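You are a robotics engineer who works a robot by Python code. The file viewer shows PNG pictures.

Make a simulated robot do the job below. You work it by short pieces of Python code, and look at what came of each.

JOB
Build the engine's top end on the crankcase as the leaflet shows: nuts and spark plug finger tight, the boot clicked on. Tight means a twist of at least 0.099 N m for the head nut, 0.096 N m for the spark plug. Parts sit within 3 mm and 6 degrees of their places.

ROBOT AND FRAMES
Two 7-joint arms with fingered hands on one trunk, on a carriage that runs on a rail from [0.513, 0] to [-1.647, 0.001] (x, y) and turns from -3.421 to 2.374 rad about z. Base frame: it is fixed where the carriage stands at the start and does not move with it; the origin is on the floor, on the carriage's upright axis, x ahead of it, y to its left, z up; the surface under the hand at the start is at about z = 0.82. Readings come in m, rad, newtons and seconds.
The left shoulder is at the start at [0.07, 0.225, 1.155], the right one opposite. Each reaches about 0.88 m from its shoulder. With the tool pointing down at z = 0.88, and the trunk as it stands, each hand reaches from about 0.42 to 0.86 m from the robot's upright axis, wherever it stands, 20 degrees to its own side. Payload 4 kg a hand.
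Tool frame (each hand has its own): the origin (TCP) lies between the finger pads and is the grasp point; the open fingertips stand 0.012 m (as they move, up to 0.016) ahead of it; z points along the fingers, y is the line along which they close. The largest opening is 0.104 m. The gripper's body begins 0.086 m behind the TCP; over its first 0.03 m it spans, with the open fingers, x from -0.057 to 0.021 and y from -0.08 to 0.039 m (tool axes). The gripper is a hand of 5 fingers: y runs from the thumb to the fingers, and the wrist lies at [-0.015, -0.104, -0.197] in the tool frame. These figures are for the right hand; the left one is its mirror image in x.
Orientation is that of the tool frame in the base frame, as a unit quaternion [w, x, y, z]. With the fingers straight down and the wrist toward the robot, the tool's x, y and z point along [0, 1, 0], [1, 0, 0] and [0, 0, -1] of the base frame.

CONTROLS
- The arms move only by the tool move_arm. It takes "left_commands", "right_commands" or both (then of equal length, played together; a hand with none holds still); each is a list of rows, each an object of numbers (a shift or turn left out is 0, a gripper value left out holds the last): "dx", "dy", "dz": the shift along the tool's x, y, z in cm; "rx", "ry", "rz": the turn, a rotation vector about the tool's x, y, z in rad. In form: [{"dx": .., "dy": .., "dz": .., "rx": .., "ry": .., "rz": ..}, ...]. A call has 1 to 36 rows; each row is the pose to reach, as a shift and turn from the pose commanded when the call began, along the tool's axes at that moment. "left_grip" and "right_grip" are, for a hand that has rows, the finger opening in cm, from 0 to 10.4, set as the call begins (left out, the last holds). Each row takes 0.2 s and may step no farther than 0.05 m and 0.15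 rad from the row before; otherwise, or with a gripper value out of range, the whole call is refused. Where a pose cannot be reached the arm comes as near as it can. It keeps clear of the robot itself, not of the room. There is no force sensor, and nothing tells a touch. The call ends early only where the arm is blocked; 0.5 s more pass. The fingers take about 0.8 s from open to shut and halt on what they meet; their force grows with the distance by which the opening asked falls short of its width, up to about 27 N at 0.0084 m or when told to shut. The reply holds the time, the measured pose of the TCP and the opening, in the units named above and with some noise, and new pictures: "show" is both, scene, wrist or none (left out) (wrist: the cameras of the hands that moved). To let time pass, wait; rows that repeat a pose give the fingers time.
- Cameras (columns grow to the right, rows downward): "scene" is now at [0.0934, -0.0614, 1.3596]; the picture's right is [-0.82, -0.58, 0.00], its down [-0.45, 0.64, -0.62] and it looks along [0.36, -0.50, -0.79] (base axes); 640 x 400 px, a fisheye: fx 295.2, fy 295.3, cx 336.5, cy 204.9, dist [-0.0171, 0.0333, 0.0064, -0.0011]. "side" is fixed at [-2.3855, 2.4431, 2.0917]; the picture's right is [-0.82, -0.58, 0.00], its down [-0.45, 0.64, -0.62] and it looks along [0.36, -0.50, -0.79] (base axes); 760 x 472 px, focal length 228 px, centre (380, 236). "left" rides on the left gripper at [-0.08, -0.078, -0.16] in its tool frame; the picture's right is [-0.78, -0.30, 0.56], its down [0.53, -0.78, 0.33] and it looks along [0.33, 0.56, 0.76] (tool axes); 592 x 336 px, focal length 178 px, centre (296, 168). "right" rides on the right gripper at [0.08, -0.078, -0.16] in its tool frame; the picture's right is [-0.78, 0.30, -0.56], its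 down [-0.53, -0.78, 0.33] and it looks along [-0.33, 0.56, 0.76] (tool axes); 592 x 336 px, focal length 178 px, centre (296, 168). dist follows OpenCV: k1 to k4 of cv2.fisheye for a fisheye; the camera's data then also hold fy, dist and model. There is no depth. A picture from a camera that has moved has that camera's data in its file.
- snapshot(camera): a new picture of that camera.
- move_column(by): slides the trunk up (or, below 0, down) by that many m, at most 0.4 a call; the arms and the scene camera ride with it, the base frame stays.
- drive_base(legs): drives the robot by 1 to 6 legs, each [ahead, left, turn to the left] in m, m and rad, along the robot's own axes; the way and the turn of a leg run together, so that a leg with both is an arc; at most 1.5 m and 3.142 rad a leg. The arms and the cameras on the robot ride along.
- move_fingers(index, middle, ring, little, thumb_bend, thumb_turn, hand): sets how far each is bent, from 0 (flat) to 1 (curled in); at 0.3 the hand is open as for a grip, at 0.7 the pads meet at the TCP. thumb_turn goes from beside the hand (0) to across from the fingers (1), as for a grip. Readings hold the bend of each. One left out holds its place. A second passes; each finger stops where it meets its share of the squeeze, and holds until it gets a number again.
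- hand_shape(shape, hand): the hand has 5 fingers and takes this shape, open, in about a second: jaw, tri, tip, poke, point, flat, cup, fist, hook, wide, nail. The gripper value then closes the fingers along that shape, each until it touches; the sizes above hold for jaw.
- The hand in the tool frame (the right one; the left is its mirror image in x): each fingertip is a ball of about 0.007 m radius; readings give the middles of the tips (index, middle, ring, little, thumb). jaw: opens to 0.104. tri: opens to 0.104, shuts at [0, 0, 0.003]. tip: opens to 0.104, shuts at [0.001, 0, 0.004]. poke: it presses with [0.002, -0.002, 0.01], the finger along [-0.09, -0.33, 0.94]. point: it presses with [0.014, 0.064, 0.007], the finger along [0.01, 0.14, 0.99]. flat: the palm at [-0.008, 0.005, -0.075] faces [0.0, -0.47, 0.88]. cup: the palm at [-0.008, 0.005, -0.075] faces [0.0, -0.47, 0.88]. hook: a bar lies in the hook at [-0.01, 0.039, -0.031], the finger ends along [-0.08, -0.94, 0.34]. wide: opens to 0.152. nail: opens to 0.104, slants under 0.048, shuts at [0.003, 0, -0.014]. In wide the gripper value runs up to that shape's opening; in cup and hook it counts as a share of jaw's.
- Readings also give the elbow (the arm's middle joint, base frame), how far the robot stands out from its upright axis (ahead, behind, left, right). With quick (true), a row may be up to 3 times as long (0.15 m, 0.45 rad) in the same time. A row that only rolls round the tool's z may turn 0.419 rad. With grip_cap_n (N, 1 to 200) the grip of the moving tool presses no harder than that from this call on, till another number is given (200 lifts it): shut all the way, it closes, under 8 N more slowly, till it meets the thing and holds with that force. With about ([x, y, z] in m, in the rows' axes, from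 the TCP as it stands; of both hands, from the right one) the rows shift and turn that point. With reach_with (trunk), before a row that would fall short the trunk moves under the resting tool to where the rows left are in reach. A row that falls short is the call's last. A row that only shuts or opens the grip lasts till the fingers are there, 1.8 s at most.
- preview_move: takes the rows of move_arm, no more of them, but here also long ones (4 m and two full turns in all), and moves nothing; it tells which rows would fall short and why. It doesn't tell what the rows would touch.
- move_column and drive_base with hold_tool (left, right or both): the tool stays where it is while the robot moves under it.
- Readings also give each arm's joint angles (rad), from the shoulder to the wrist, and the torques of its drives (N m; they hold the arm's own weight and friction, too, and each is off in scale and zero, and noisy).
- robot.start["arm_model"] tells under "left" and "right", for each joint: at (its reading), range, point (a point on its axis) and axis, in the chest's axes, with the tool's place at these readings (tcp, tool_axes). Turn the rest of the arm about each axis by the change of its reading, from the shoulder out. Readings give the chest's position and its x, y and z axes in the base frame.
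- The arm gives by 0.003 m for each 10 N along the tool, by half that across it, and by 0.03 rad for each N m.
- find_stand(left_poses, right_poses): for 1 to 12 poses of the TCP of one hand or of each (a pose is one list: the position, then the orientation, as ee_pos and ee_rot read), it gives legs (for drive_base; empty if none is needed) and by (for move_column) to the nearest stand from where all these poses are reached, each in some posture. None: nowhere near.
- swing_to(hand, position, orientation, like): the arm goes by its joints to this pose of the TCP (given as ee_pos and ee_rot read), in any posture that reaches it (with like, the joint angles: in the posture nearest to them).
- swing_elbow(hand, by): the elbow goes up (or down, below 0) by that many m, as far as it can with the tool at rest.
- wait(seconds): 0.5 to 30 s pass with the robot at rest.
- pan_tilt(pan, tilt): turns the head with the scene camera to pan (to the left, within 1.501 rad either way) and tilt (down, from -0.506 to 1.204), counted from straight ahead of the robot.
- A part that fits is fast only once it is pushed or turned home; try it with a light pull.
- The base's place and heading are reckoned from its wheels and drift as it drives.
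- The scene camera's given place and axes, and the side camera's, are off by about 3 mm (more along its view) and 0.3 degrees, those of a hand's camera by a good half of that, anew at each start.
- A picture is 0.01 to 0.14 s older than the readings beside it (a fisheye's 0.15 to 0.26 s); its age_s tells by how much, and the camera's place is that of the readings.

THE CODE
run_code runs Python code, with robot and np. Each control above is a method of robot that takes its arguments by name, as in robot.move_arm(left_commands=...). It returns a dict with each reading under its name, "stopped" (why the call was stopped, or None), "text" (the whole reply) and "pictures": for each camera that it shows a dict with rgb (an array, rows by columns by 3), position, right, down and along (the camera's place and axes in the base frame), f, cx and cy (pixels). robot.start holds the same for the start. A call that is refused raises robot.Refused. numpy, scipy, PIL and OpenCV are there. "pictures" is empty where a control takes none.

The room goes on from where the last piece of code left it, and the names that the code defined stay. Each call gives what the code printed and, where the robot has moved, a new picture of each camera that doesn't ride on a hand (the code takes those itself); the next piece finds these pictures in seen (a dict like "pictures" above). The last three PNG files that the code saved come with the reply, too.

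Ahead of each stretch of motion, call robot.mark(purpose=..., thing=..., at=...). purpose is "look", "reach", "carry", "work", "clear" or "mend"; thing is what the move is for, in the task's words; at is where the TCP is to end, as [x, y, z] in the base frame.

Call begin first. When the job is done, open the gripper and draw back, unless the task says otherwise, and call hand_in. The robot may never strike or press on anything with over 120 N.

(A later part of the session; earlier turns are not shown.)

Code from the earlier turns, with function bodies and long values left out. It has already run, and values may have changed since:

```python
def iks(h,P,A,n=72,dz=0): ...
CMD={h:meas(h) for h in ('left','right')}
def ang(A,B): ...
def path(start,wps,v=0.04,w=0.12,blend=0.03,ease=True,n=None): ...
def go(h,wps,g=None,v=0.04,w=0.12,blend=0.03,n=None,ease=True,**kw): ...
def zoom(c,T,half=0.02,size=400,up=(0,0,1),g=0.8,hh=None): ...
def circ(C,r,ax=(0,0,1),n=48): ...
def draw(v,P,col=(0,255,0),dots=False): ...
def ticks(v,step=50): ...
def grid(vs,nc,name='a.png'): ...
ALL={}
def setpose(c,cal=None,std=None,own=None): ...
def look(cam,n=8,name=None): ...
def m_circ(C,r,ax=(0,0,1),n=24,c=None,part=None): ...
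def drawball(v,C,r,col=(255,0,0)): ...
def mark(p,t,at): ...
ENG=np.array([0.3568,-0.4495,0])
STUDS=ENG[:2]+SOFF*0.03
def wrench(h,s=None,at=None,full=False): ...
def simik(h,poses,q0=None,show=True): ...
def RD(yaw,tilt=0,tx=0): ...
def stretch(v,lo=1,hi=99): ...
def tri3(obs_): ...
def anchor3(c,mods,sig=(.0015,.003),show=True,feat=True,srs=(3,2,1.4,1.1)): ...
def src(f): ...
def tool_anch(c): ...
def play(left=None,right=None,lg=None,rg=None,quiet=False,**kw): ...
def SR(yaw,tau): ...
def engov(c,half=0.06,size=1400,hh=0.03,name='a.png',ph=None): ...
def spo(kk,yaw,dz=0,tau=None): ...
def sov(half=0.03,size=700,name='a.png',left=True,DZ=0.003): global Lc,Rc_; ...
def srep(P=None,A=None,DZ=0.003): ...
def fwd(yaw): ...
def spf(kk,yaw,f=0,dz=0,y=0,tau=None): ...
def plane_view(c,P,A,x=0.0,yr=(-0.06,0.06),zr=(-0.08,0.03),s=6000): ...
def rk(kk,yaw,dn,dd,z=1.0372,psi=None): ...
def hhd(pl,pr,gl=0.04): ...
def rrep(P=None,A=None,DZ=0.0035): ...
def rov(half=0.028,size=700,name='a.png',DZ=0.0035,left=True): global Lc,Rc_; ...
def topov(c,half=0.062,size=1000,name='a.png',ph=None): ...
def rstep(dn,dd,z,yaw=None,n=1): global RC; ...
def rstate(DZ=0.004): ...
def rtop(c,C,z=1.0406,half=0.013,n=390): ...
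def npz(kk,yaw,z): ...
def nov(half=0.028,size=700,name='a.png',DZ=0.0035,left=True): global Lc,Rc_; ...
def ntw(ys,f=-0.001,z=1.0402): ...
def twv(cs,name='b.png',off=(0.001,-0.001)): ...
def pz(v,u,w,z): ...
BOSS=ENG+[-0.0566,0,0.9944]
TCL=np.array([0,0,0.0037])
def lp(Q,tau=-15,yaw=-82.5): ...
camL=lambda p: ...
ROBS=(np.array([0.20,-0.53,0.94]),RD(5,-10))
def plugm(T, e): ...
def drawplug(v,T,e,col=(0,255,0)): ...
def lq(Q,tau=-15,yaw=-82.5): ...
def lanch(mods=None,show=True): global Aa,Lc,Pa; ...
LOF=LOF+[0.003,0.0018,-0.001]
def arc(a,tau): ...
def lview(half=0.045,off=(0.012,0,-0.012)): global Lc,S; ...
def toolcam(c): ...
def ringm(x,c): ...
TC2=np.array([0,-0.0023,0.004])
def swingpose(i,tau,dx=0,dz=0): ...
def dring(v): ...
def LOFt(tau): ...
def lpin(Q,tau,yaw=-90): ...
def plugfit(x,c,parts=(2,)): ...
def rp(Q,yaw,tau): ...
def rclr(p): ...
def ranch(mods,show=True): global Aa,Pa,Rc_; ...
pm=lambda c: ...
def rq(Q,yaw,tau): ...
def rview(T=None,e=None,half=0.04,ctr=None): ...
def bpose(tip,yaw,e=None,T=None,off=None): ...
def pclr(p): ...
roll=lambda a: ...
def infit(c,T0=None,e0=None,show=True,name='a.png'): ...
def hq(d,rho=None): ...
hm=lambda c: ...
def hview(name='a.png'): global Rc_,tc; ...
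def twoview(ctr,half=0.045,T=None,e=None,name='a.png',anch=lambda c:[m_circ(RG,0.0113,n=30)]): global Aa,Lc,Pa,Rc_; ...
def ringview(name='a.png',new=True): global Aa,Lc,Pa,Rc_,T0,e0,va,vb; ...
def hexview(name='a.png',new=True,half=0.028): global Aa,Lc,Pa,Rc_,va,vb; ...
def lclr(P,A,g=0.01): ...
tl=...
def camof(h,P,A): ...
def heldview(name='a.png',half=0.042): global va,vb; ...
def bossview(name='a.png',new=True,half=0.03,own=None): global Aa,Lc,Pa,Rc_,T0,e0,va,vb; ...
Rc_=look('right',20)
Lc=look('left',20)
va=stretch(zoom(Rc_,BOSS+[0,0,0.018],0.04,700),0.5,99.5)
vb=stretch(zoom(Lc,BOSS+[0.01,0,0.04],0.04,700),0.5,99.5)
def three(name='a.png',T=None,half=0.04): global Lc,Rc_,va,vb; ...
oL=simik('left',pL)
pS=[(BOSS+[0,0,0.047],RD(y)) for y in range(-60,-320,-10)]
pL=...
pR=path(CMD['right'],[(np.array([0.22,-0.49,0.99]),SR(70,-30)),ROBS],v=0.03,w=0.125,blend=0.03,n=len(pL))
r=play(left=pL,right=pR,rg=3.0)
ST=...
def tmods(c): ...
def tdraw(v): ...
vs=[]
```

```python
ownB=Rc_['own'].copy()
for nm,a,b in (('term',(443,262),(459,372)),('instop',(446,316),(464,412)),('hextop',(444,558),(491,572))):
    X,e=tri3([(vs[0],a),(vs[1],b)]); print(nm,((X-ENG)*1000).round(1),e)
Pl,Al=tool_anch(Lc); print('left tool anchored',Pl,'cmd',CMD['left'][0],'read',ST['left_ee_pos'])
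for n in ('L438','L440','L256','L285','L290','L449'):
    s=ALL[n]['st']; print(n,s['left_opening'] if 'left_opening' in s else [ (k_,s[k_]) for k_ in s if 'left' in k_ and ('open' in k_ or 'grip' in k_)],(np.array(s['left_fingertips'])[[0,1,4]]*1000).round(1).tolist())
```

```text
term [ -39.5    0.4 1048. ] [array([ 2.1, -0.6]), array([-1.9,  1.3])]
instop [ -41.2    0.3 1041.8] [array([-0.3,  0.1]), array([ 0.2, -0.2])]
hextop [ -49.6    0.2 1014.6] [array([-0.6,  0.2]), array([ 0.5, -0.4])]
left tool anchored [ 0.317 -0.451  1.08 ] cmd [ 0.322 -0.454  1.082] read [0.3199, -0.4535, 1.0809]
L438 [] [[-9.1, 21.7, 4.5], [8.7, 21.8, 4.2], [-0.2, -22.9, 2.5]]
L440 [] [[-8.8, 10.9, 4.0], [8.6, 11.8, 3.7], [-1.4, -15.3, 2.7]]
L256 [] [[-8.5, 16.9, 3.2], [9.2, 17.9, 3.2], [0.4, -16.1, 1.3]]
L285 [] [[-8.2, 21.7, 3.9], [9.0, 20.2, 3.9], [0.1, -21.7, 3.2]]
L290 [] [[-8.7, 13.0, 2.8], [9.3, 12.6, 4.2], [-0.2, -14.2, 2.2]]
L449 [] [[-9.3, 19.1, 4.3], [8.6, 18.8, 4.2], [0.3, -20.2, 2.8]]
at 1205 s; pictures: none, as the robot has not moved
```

```python
PT=np.array([0,0.0022,0.004]); LOB=np.array([0.0038,-0.0023,0.0013])
def lt(Q,yaw): A=RD(yaw); return np.asarray(Q)-A@PT+LOB,A
QG=ENG+[-0.0419,0.0003,1.0395]
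r=go('left',[lt(QG+[0.001,0,0.017],-72)],g=1.3,v=0.008,n=5,grip_cap_n=3)
def lview(name='a.png',T=None,half=0.04,new=True,anch=True):
    global Rc_,Lc,va,vb,Pl,Al,tl
    T=BOSS+[0.008,0,0.033] if T is None else T
    if new:
        Rc_=look('right',14); Rc_['own']=ownB.copy(); setpose(Rc_); Lc=look('left',14)
    Pl,Al=tool_anch(Lc); tl=Pl+np.array(ST['left_fingertips'])[[0,1,4]]@Al.T
    va=stretch(zoom(Rc_,T,half,800),0.5,99.5); vb=stretch(zoom(Lc,T,half,800),0.5,99.5)
    for v in (va,vb):
        ticks(v,50); tdraw(v)
        for p_,r_ in zip(tl,(0.0068,0.0068,0.0083)): drawball(v,p_,r_)
        draw(v,np.array([Pl+Al@PT]),(255,0,255),True)
    grid([va,vb],2,name); print(ST['t'],'F',wrench('left').round(1),'pinch rel ENG',((Pl+Al@PT-ENG)*1000).round(1),(np.array(ST['left_fingertips'])[[0,1,4]]*1000).round(1).tolist())
lview()
```

```text
t 1208.3 stopped: None
  left [ 0.317 -0.449  1.064] err [-1.8  0.8  2.1] [0.1 0.1 0.1] gap 0.0276 F [-0.1  0.  -0.1] q [0.83, 0.34, -1.24, 2.09, 0.28, -1.98, 1.54]
1208.3 F [-0.1  0.  -0.1] pinch rel ENG [ -40.7    0.7 1061.2] [[-9.5, 18.9, 4.1], [9.3, 19.7, 3.4], [-0.3, -20.0, 2.3]]
at 1209 s; pictures: scene, side, a.png
```

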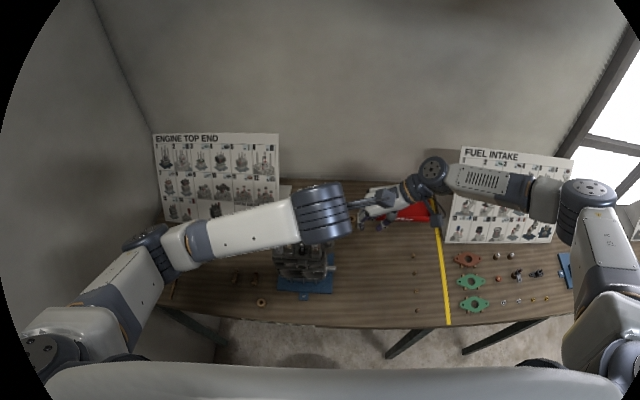

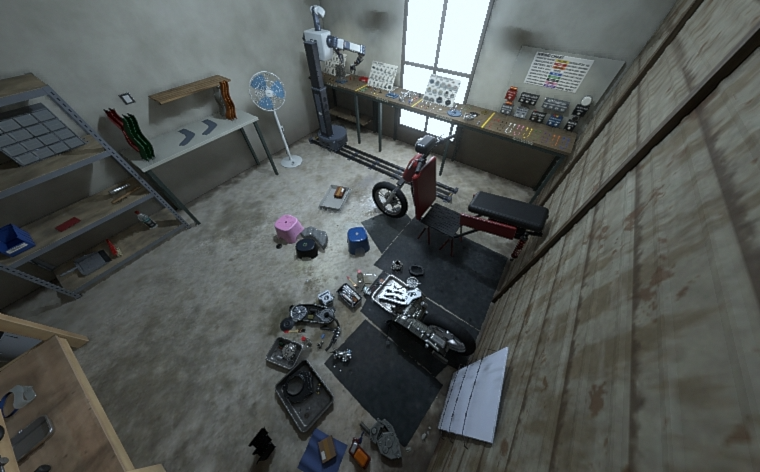

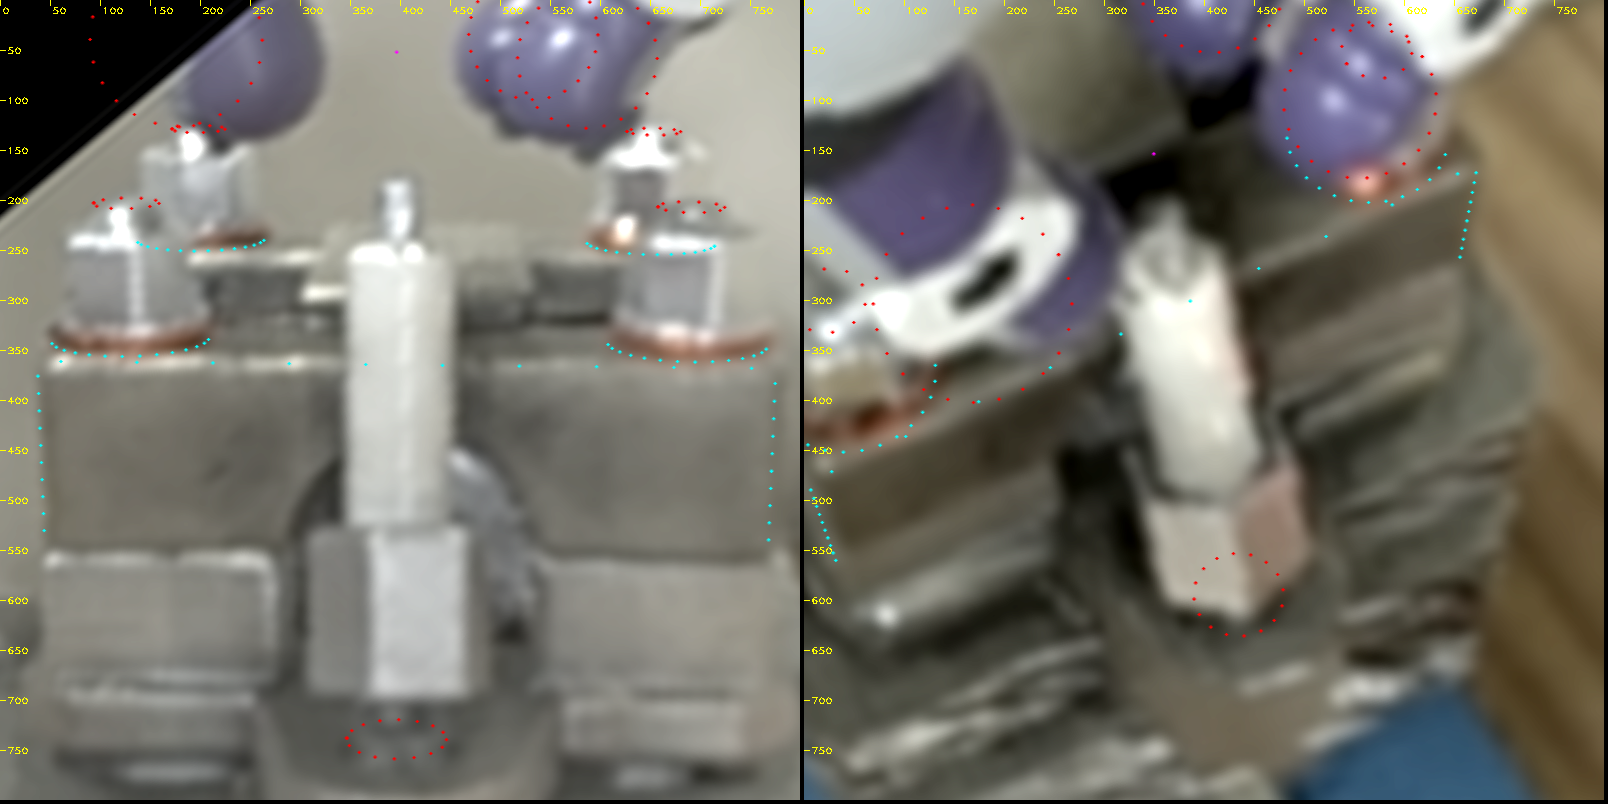

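```python
r=go('left',[lt(QG+[0.0003,0,0.006],-72)],v=0.005,n=3,quiet=True); lview()
```

```text
1210.2 F [-0.4  0.3  0.1] pinch rel ENG [ -43.2    0.2 1051. ] [[-8.1, 14.3, 4.3], [9.2, 12.7, 2.8], [0.5, -15.1, 3.5]]
at 1210 s; pictures: scene, side, a.png
```

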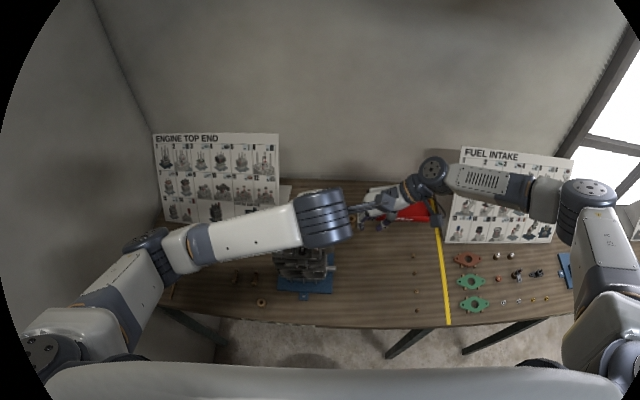

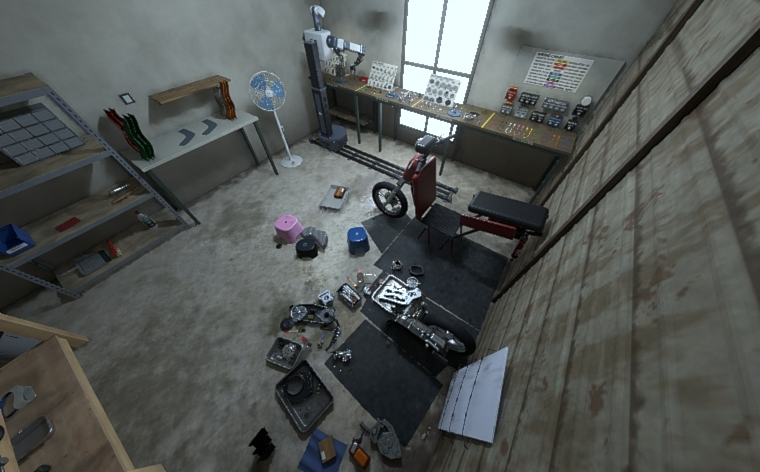

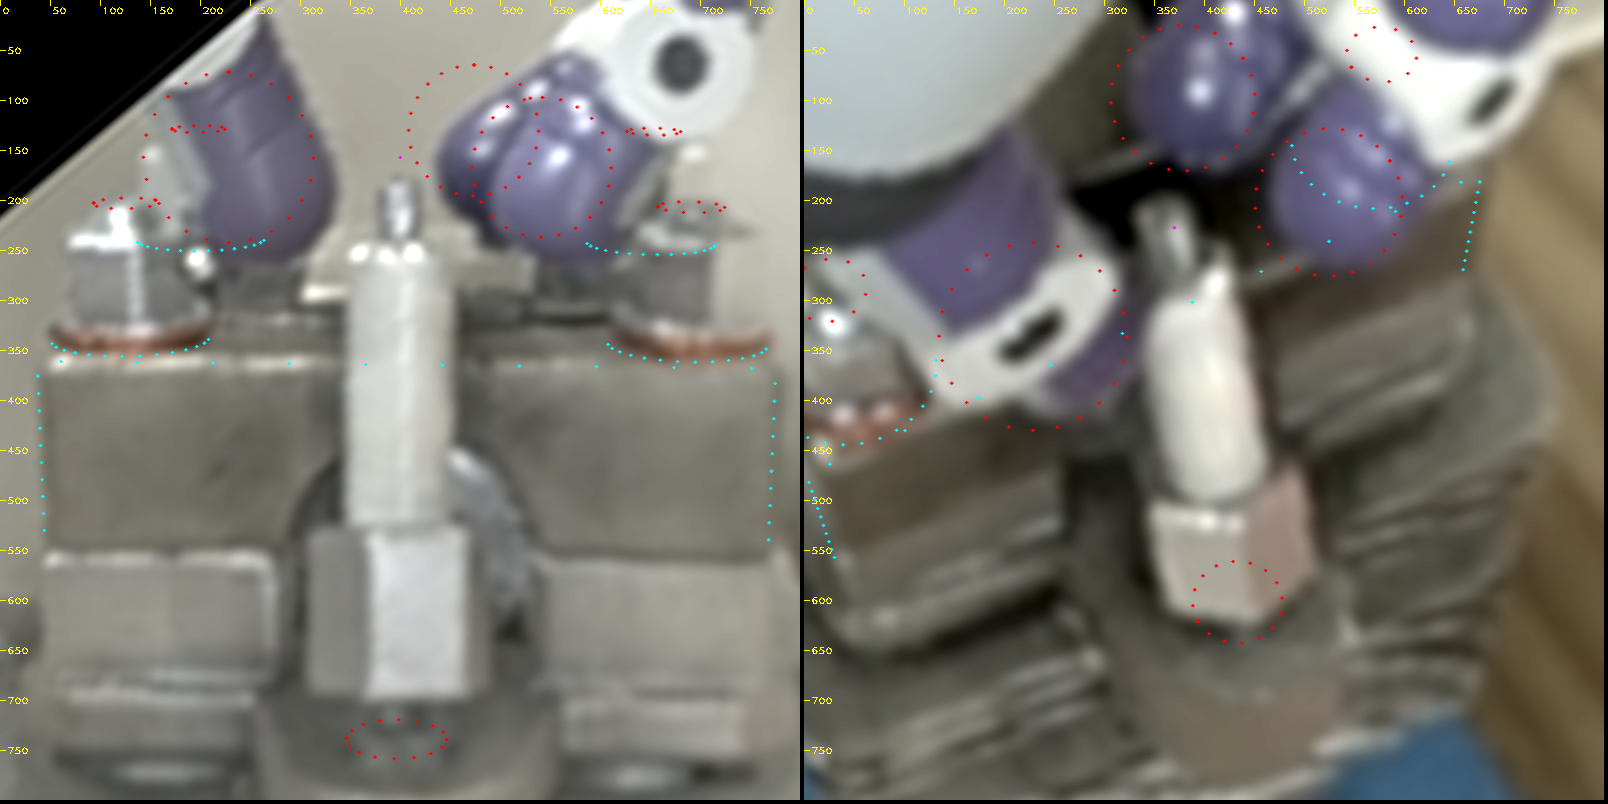

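```python
P,A=CMD['left']; d=np.array([0.0008,0.0018,-0.008])
r=play(left=[(P+d*[1,1,0.2],A),(P+d*[1,1,0.6],A),(P+d,A)],quiet=True); lview()
```

```text
1211.3 F [-0.7  0.2 -0.6] pinch rel ENG [ -42.6    2.3 1040.8] [[-8.1, 14.3, 4.3], [9.2, 12.7, 2.8], [0.5, -15.1, 3.5]]
at 1211 s; pictures: scene, side, a.png
```

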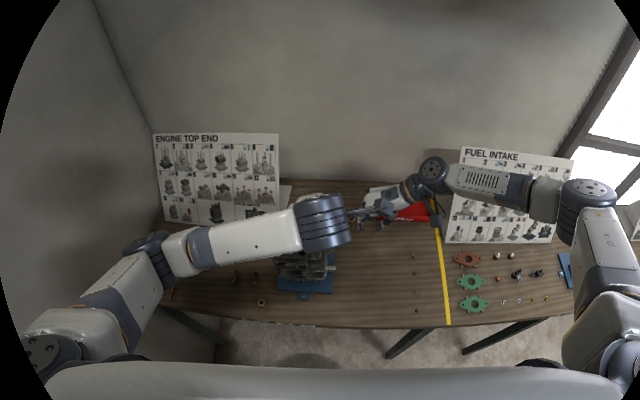

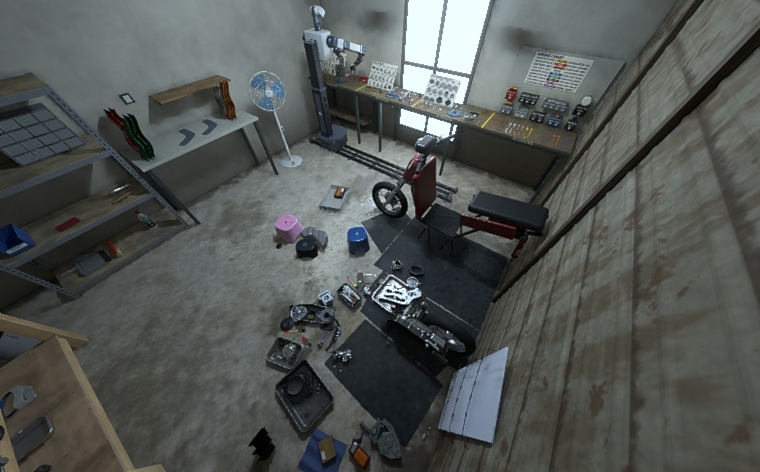

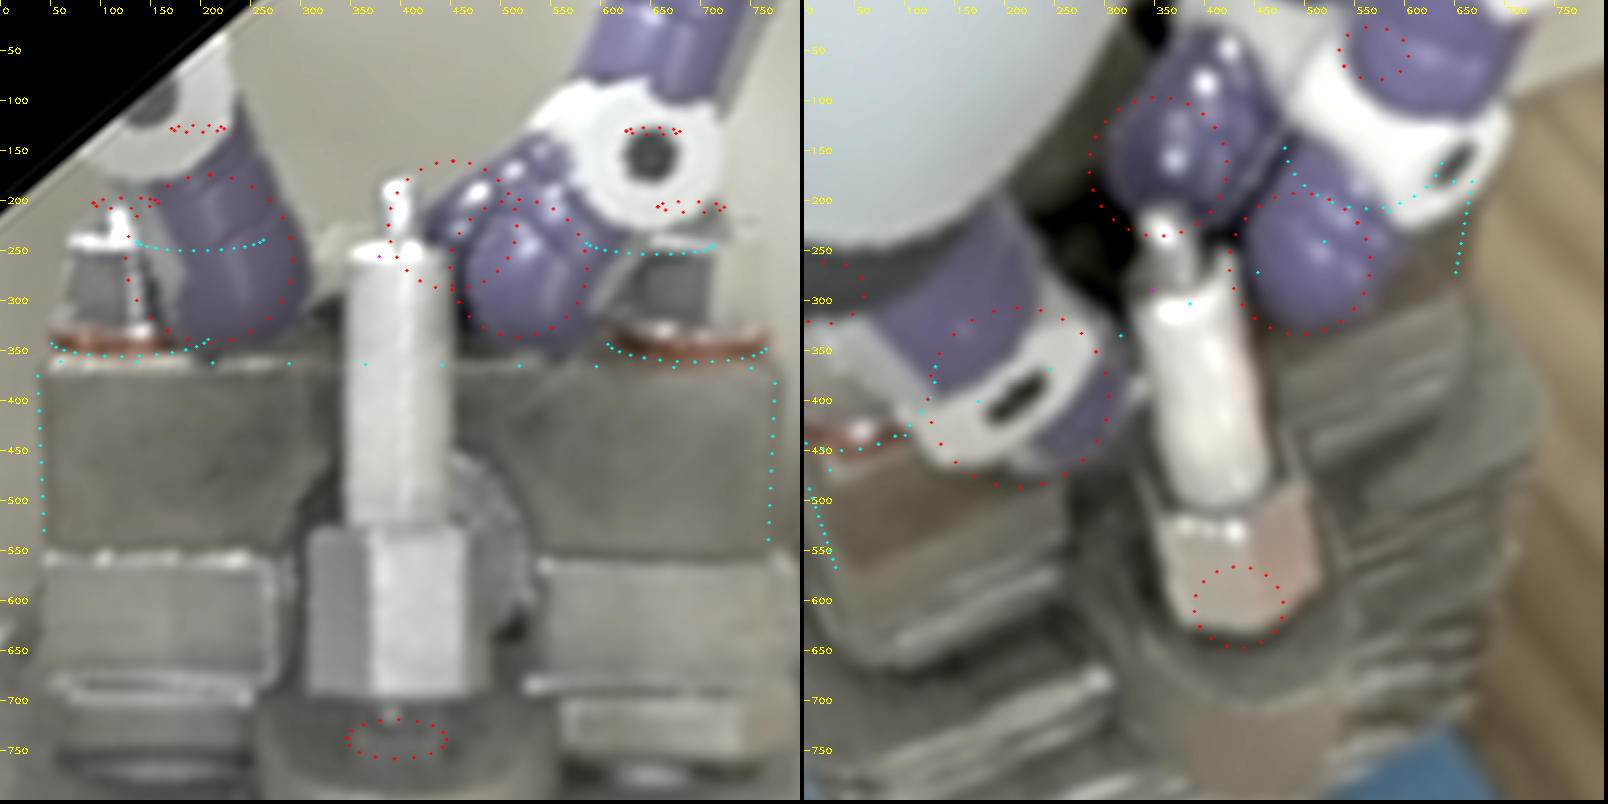

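```python
r=play(left=[CMD['left']]*4,lg=0.4,grip_cap_n=3,quiet=True); lview()
```

```text
1212.8 F [-0.1 -0.1 -4.1] pinch rel ENG [ -42.2    3.8 1043.3] [[-9.1, 9.8, 4.4], [9.4, 7.7, 2.5], [1.5, -7.3, 2.5]]
at 1213 s; pictures: scene, side, a.png
```

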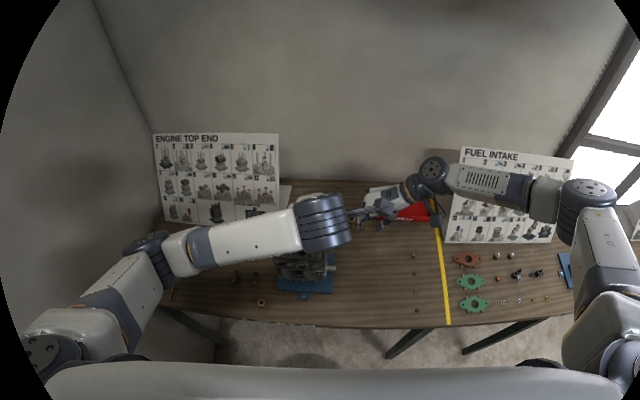

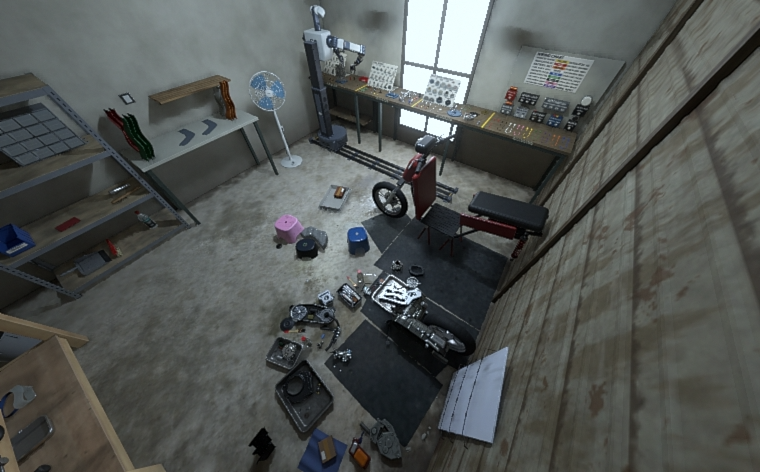

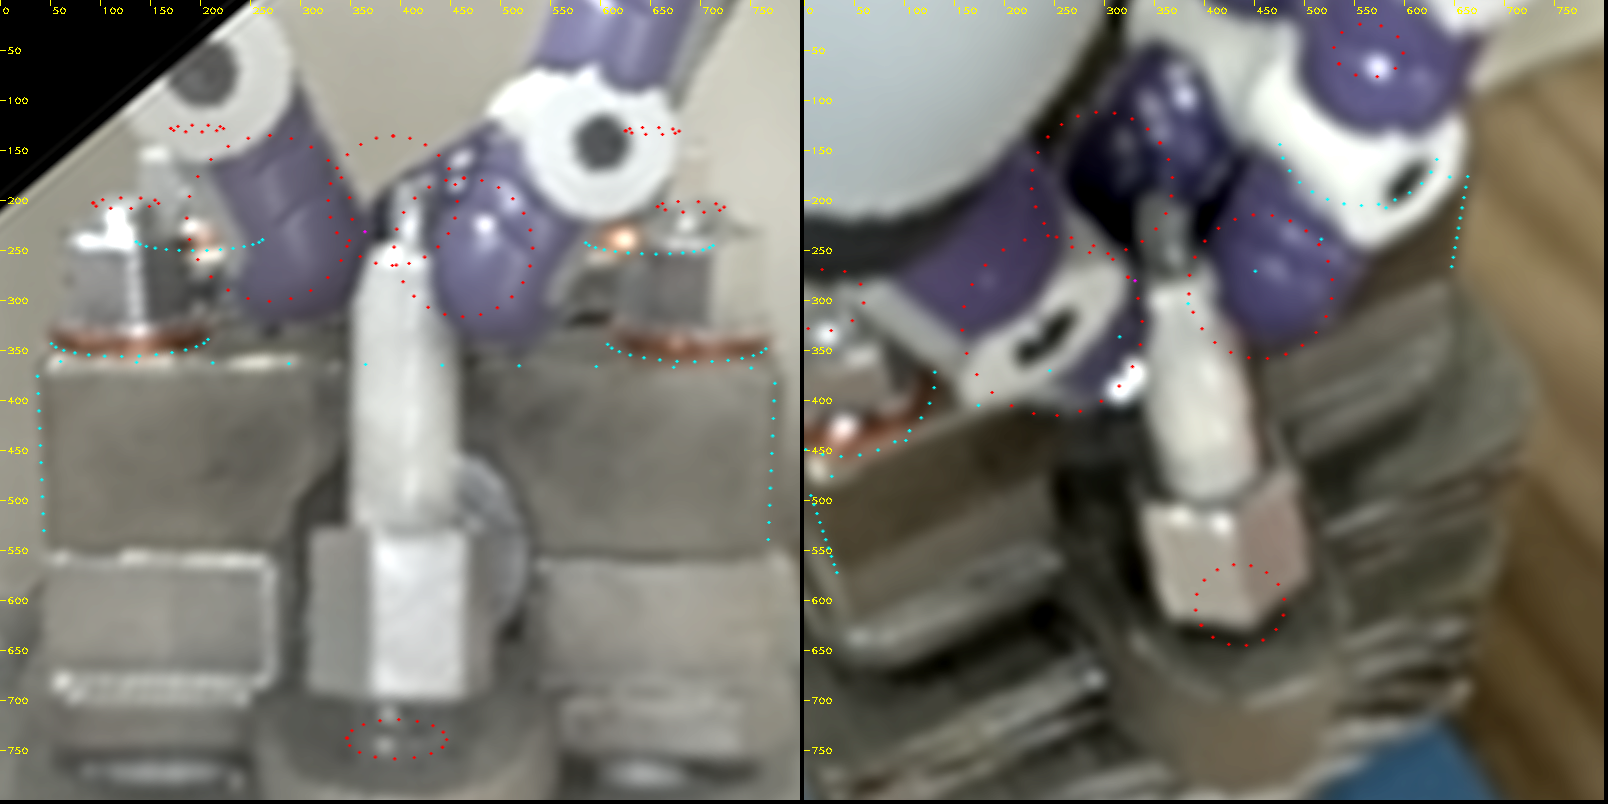

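```python
P,A=CMD['left']; d=np.array([-0.008,-0.0003,0.0005])
r=play(left=[(P+d*s,A) for s in (0.2,0.5,0.8,1)],quiet=True); lview()
```

```text
1214.0 F [-0.3  0.2  0.4] pinch rel ENG [ -49.7    3.8 1041.4] [[-7.6, 8.6, 3.4], [9.4, 7.7, 2.5], [-0.1, -7.5, 2.5]]
at 1214 s; pictures: scene, side, a.png
```

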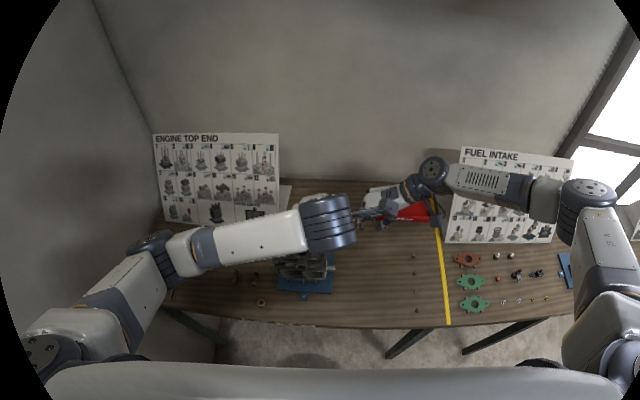

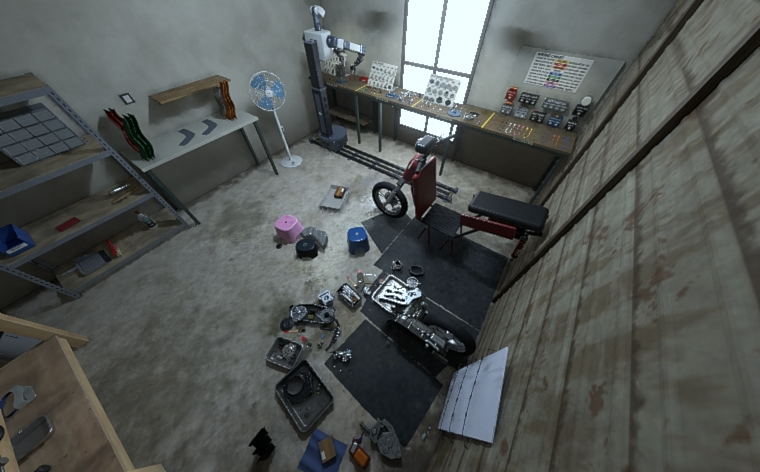

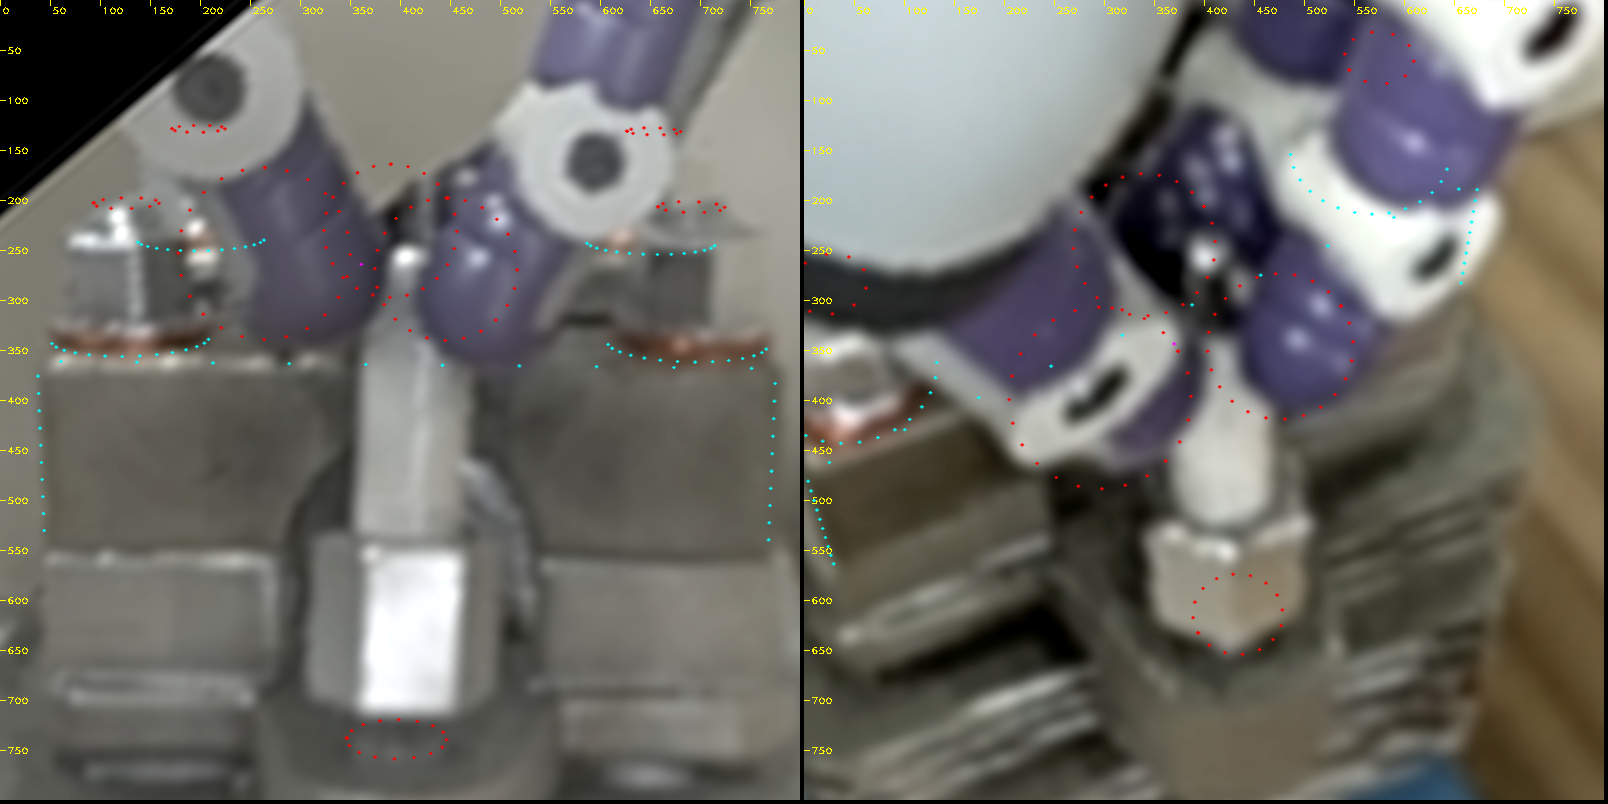

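```python
P,A=CMD['left']; d=np.array([-0.0072,0.0014,-0.0005])
r=play(left=[(P+d*s,A) for s in (0.25,0.6,0.9,1)],quiet=True); lview()
```

```text
1214.8 F [-1.4 -0.4 -1.1] pinch rel ENG [ -56.5    4.1 1041.5] [[-8.1, 8.8, 3.7], [9.3, 6.7, 2.7], [-0.1, -7.5, 2.5]]
at 1215 s; pictures: scene, side, a.png
```

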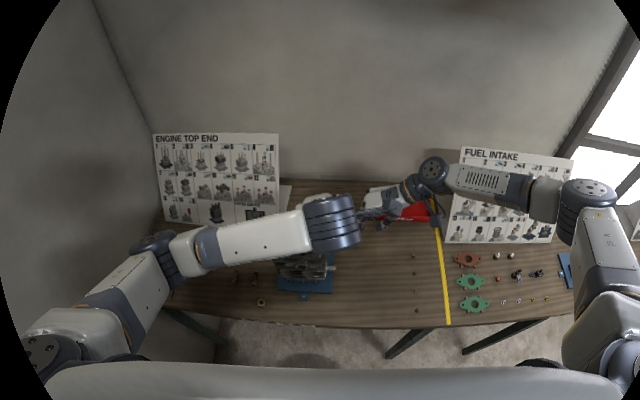

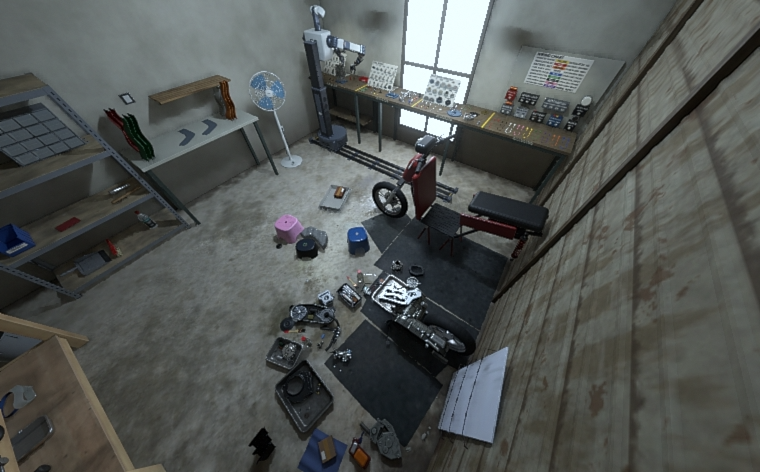

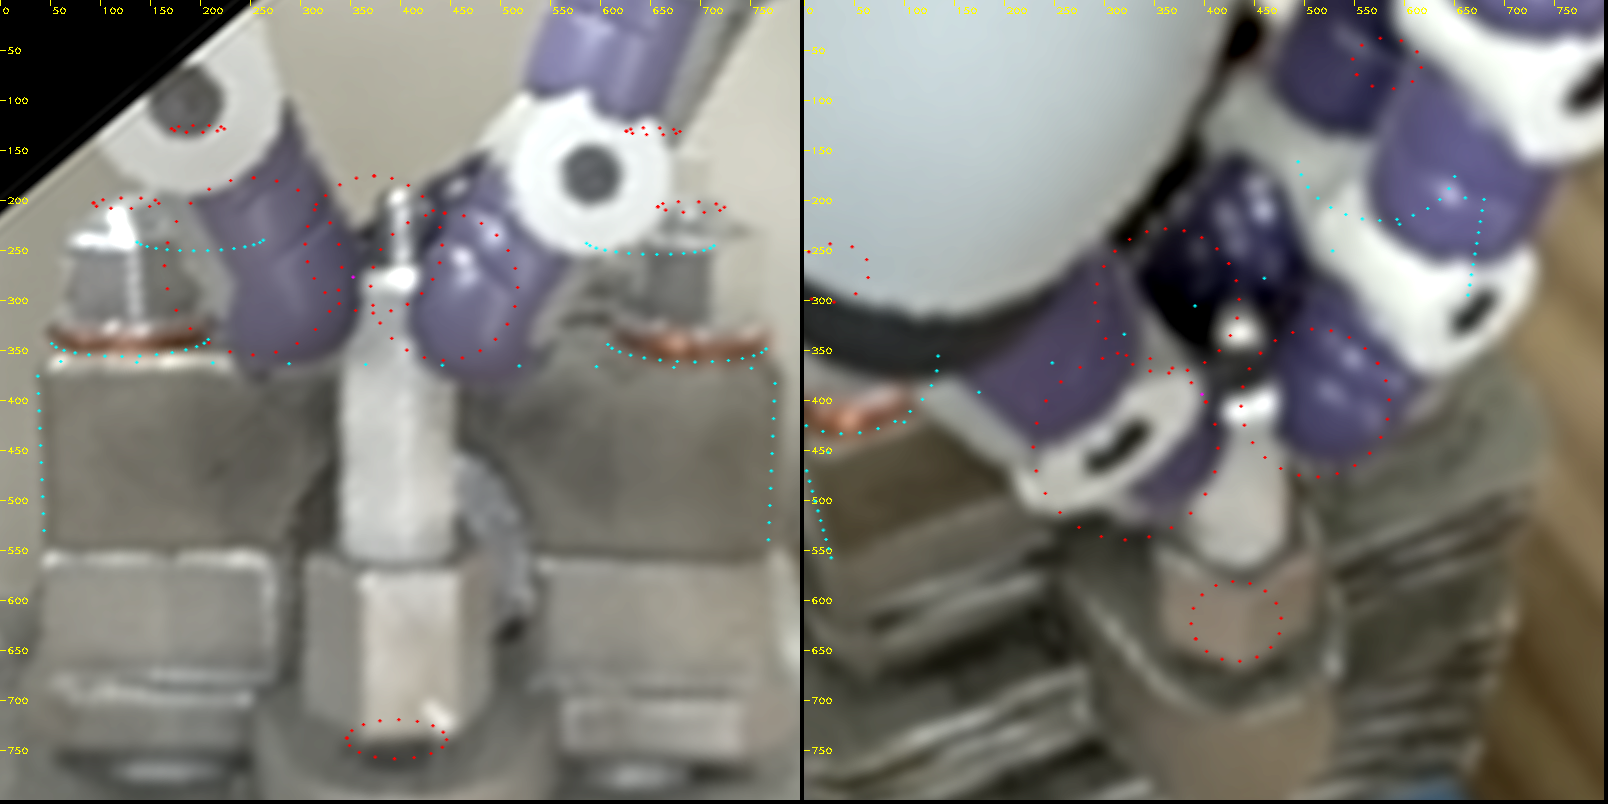

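```python
PT=np.array([0,0.003,0.004]); P,A=CMD['left']; AXL=P+A@PT; print(AXL,(AXL-BOSS)*1000)
def la(y,z,o=(0,0)): A=RD(y); return np.r_[AXL[:2]+o,z]-A@PT,A
def lstroke(y0,y1,z0,z1,step=17):
    n=int(np.ceil(abs(y1-y0)/step))+1; w=np.ones(n); w[0]=w[-1]=0.5; u=np.cumsum(w)/w.sum()
    return [la(y0+(y1-y0)*s,z0+(z1-z0)*s) for s in u]
zL=AXL[2]; pr=lstroke(-72,-162,zL,zL-0.0008,step=14)
mark('work','spark plug',pr[-1][0]); r=play(left=pr); zL-=0.0008; lview()
```

```text
[ 0.305 -0.449  1.039] [ 4.647  0.139 44.4  ]
t 1216.9 stopped: None
  left [ 0.305 -0.45   1.041] err [-2.7 -1.7 -0.9] [-0.1  0.1 -0. ] gap 0.0039 F [-1.4  2.3  0.1] q [1.09, 0.67, -1.43, 1.95, 1.19, -0.91, -0.05]
1216.9 F [-1.4  2.3  0.1] pinch rel ENG [ -51.2    2.2 1039.5] [[-8.5, 9.9, 4.6], [9.5, 5.6, 2.2], [-0.3, -8.3, 2.1]]
at 1217 s; pictures: scene, side, a.png
```

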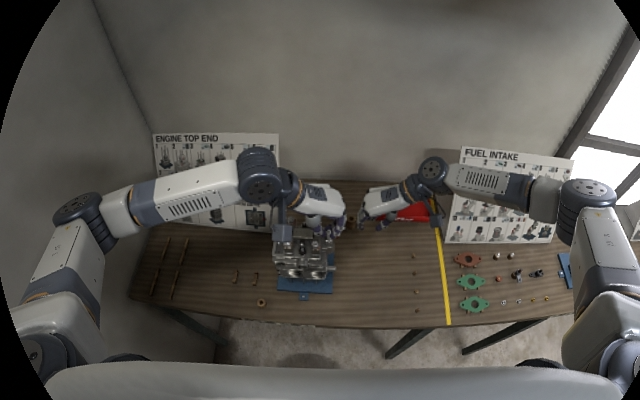

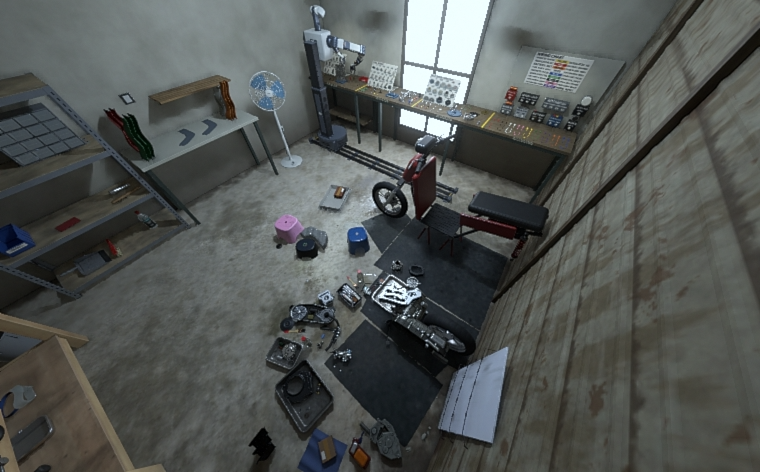

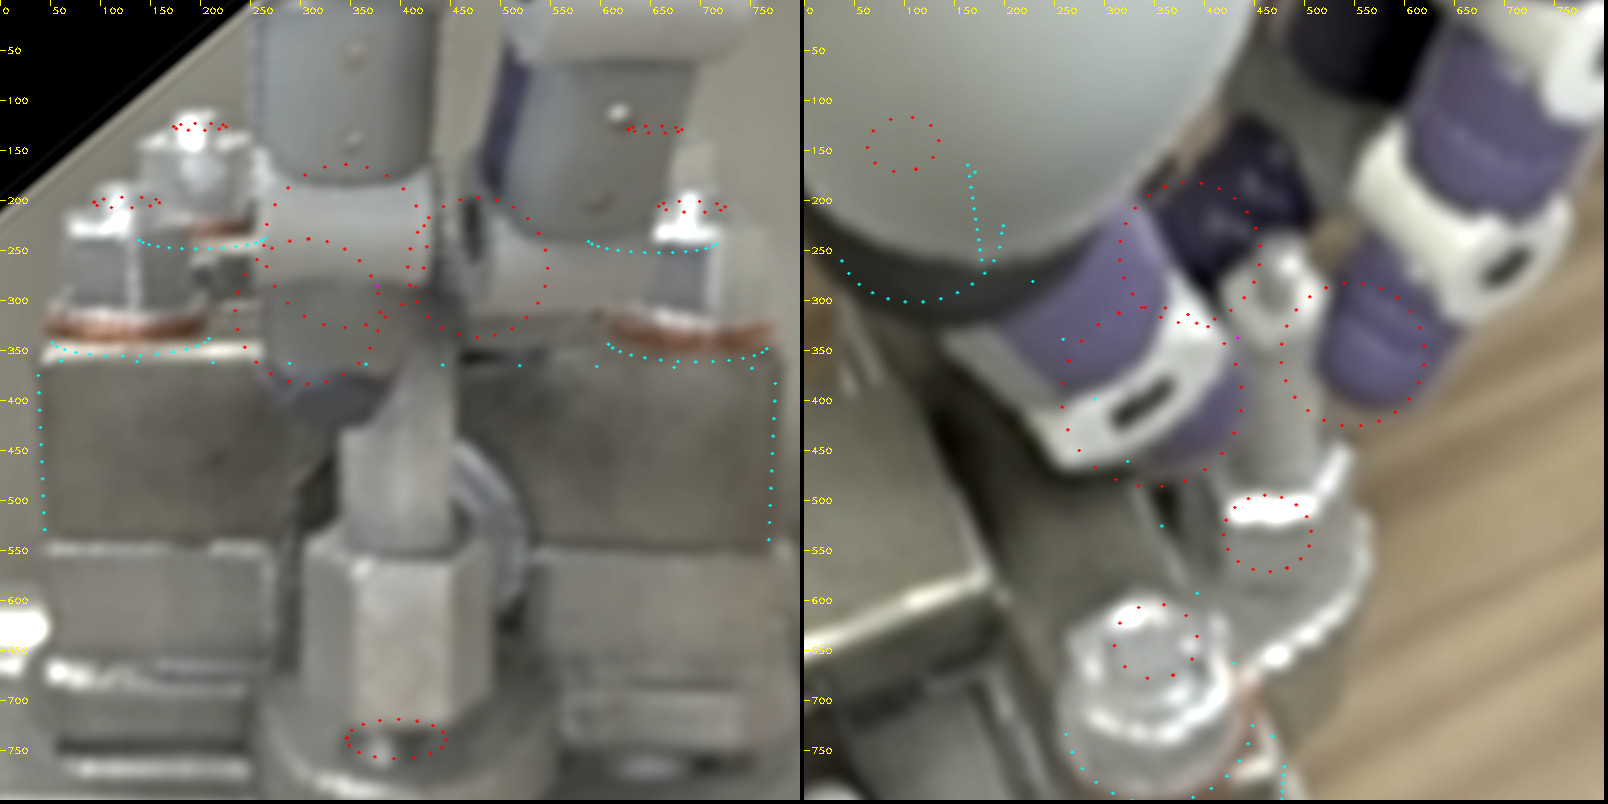

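```python
HV=[]
def hexv(c=None,own=None):
    c=c or Rc_; v=stretch(zoom(c,BOSS+[0,0,0.012],0.02,460),0.5,99.5); ticks(v,50); return v
HV.append(hexv())
AXL[:2]+=[0.0005,-0.0008]
pr=lstroke(-162,-187,zL,zL,step=12); r=play(left=pr,quiet=True); lview(); HV.append(hexv()); grid(HV[-2:],2,'b.png')
```

```text
1218.6 F [ 0.8 -0.4 -4.9] pinch rel ENG [ -49.8    0.3 1039.5] [[-9.4, 8.8, 4.3], [9.3, 9.4, 3.9], [0.6, -10.1, 3.2]]
at 1219 s; pictures: scene, side, a.png, b.png
```

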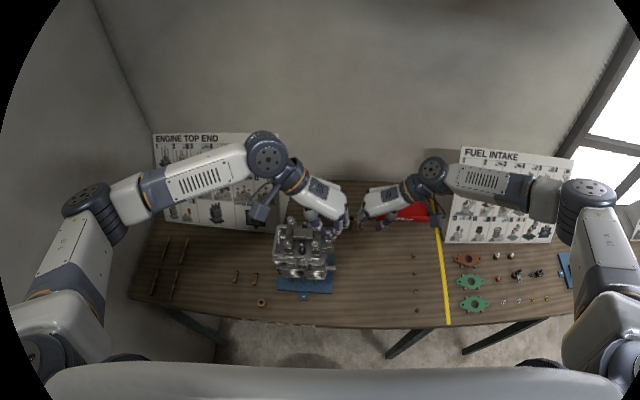

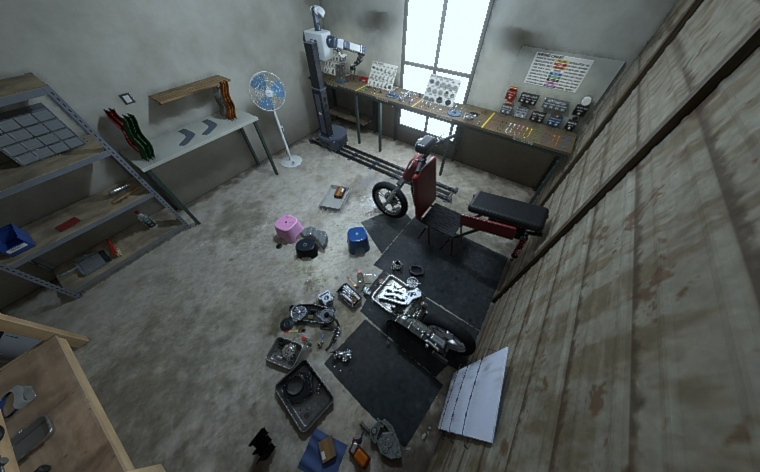

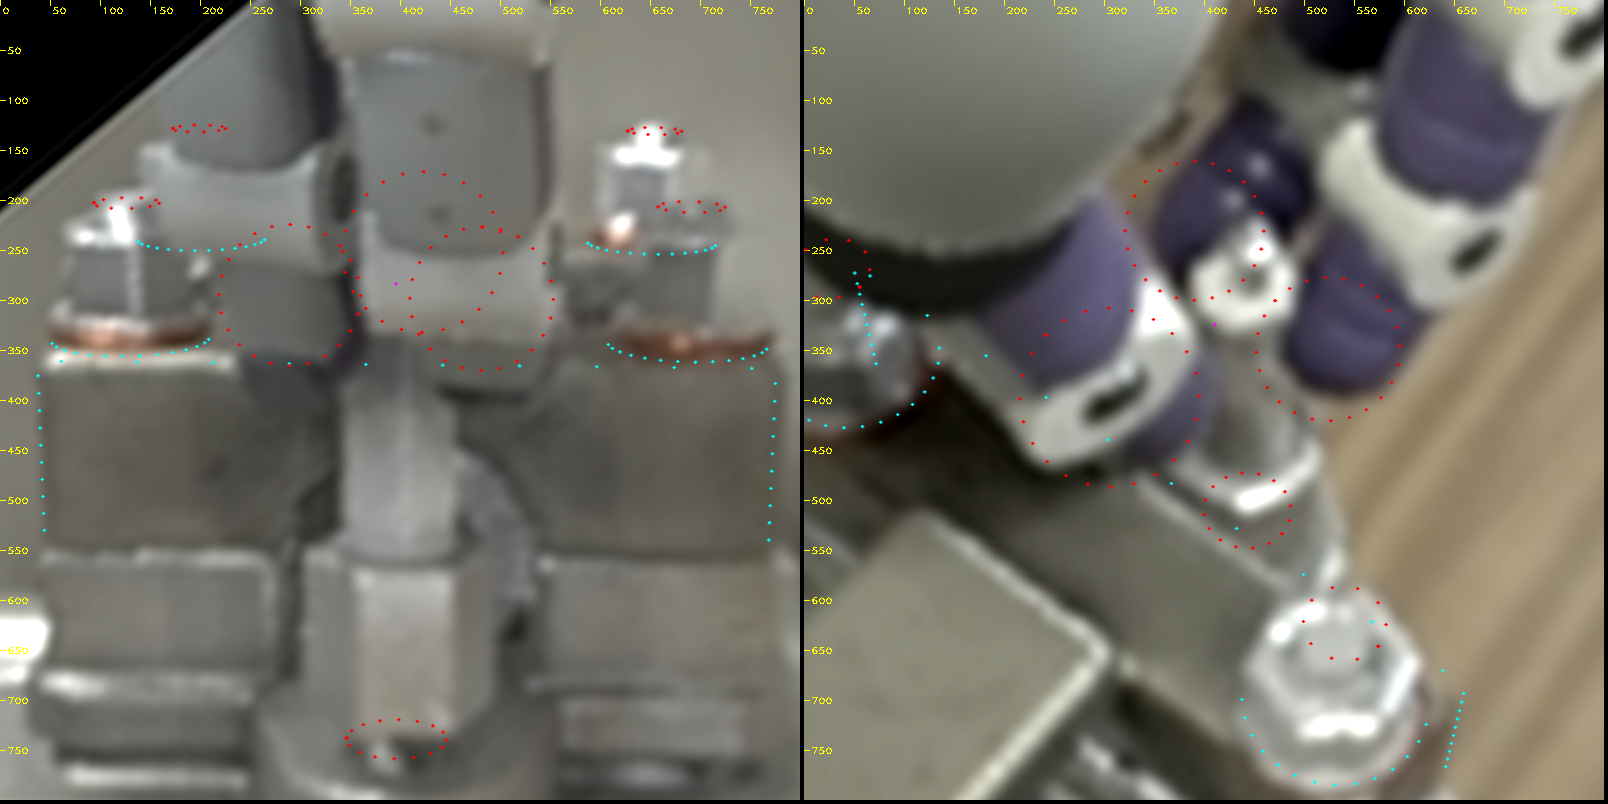

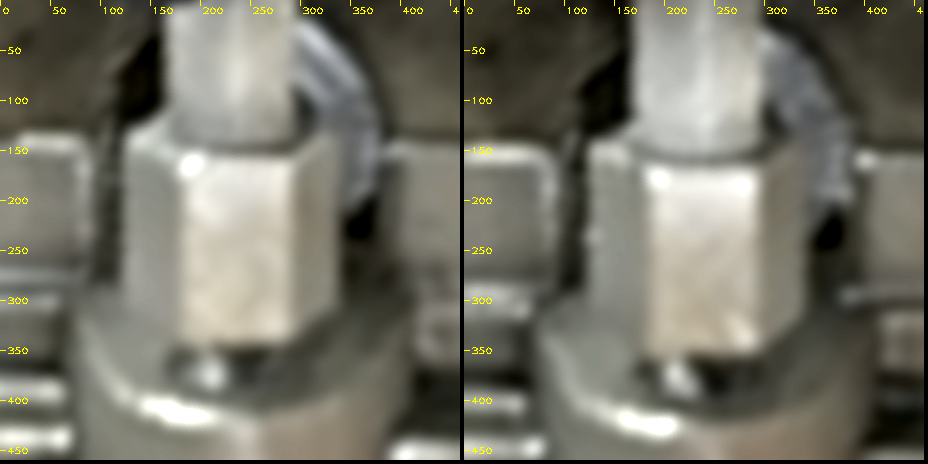

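```python
r=play(left=[la(-187,zL)]*3,lg=1.2,grip_cap_n=8,quiet=True); lview()
print(ST['left_joint angles'], np.array(ST['left_ee_pos'])-CMD['left'][0])
```

```text
1219.8 F [-1.6 -0.2 -4.5] pinch rel ENG [ -49.2    0.1 1039.6] [[-9.2, 13.3, 3.7], [8.9, 12.5, 4.0], [0.4, -13.8, 3.3]]
[1.124, 0.613, -1.412, 1.775, 1.6, -1.021, -0.71] [ 0.    -0.     0.001]
at 1220 s; pictures: scene, side, a.png
```

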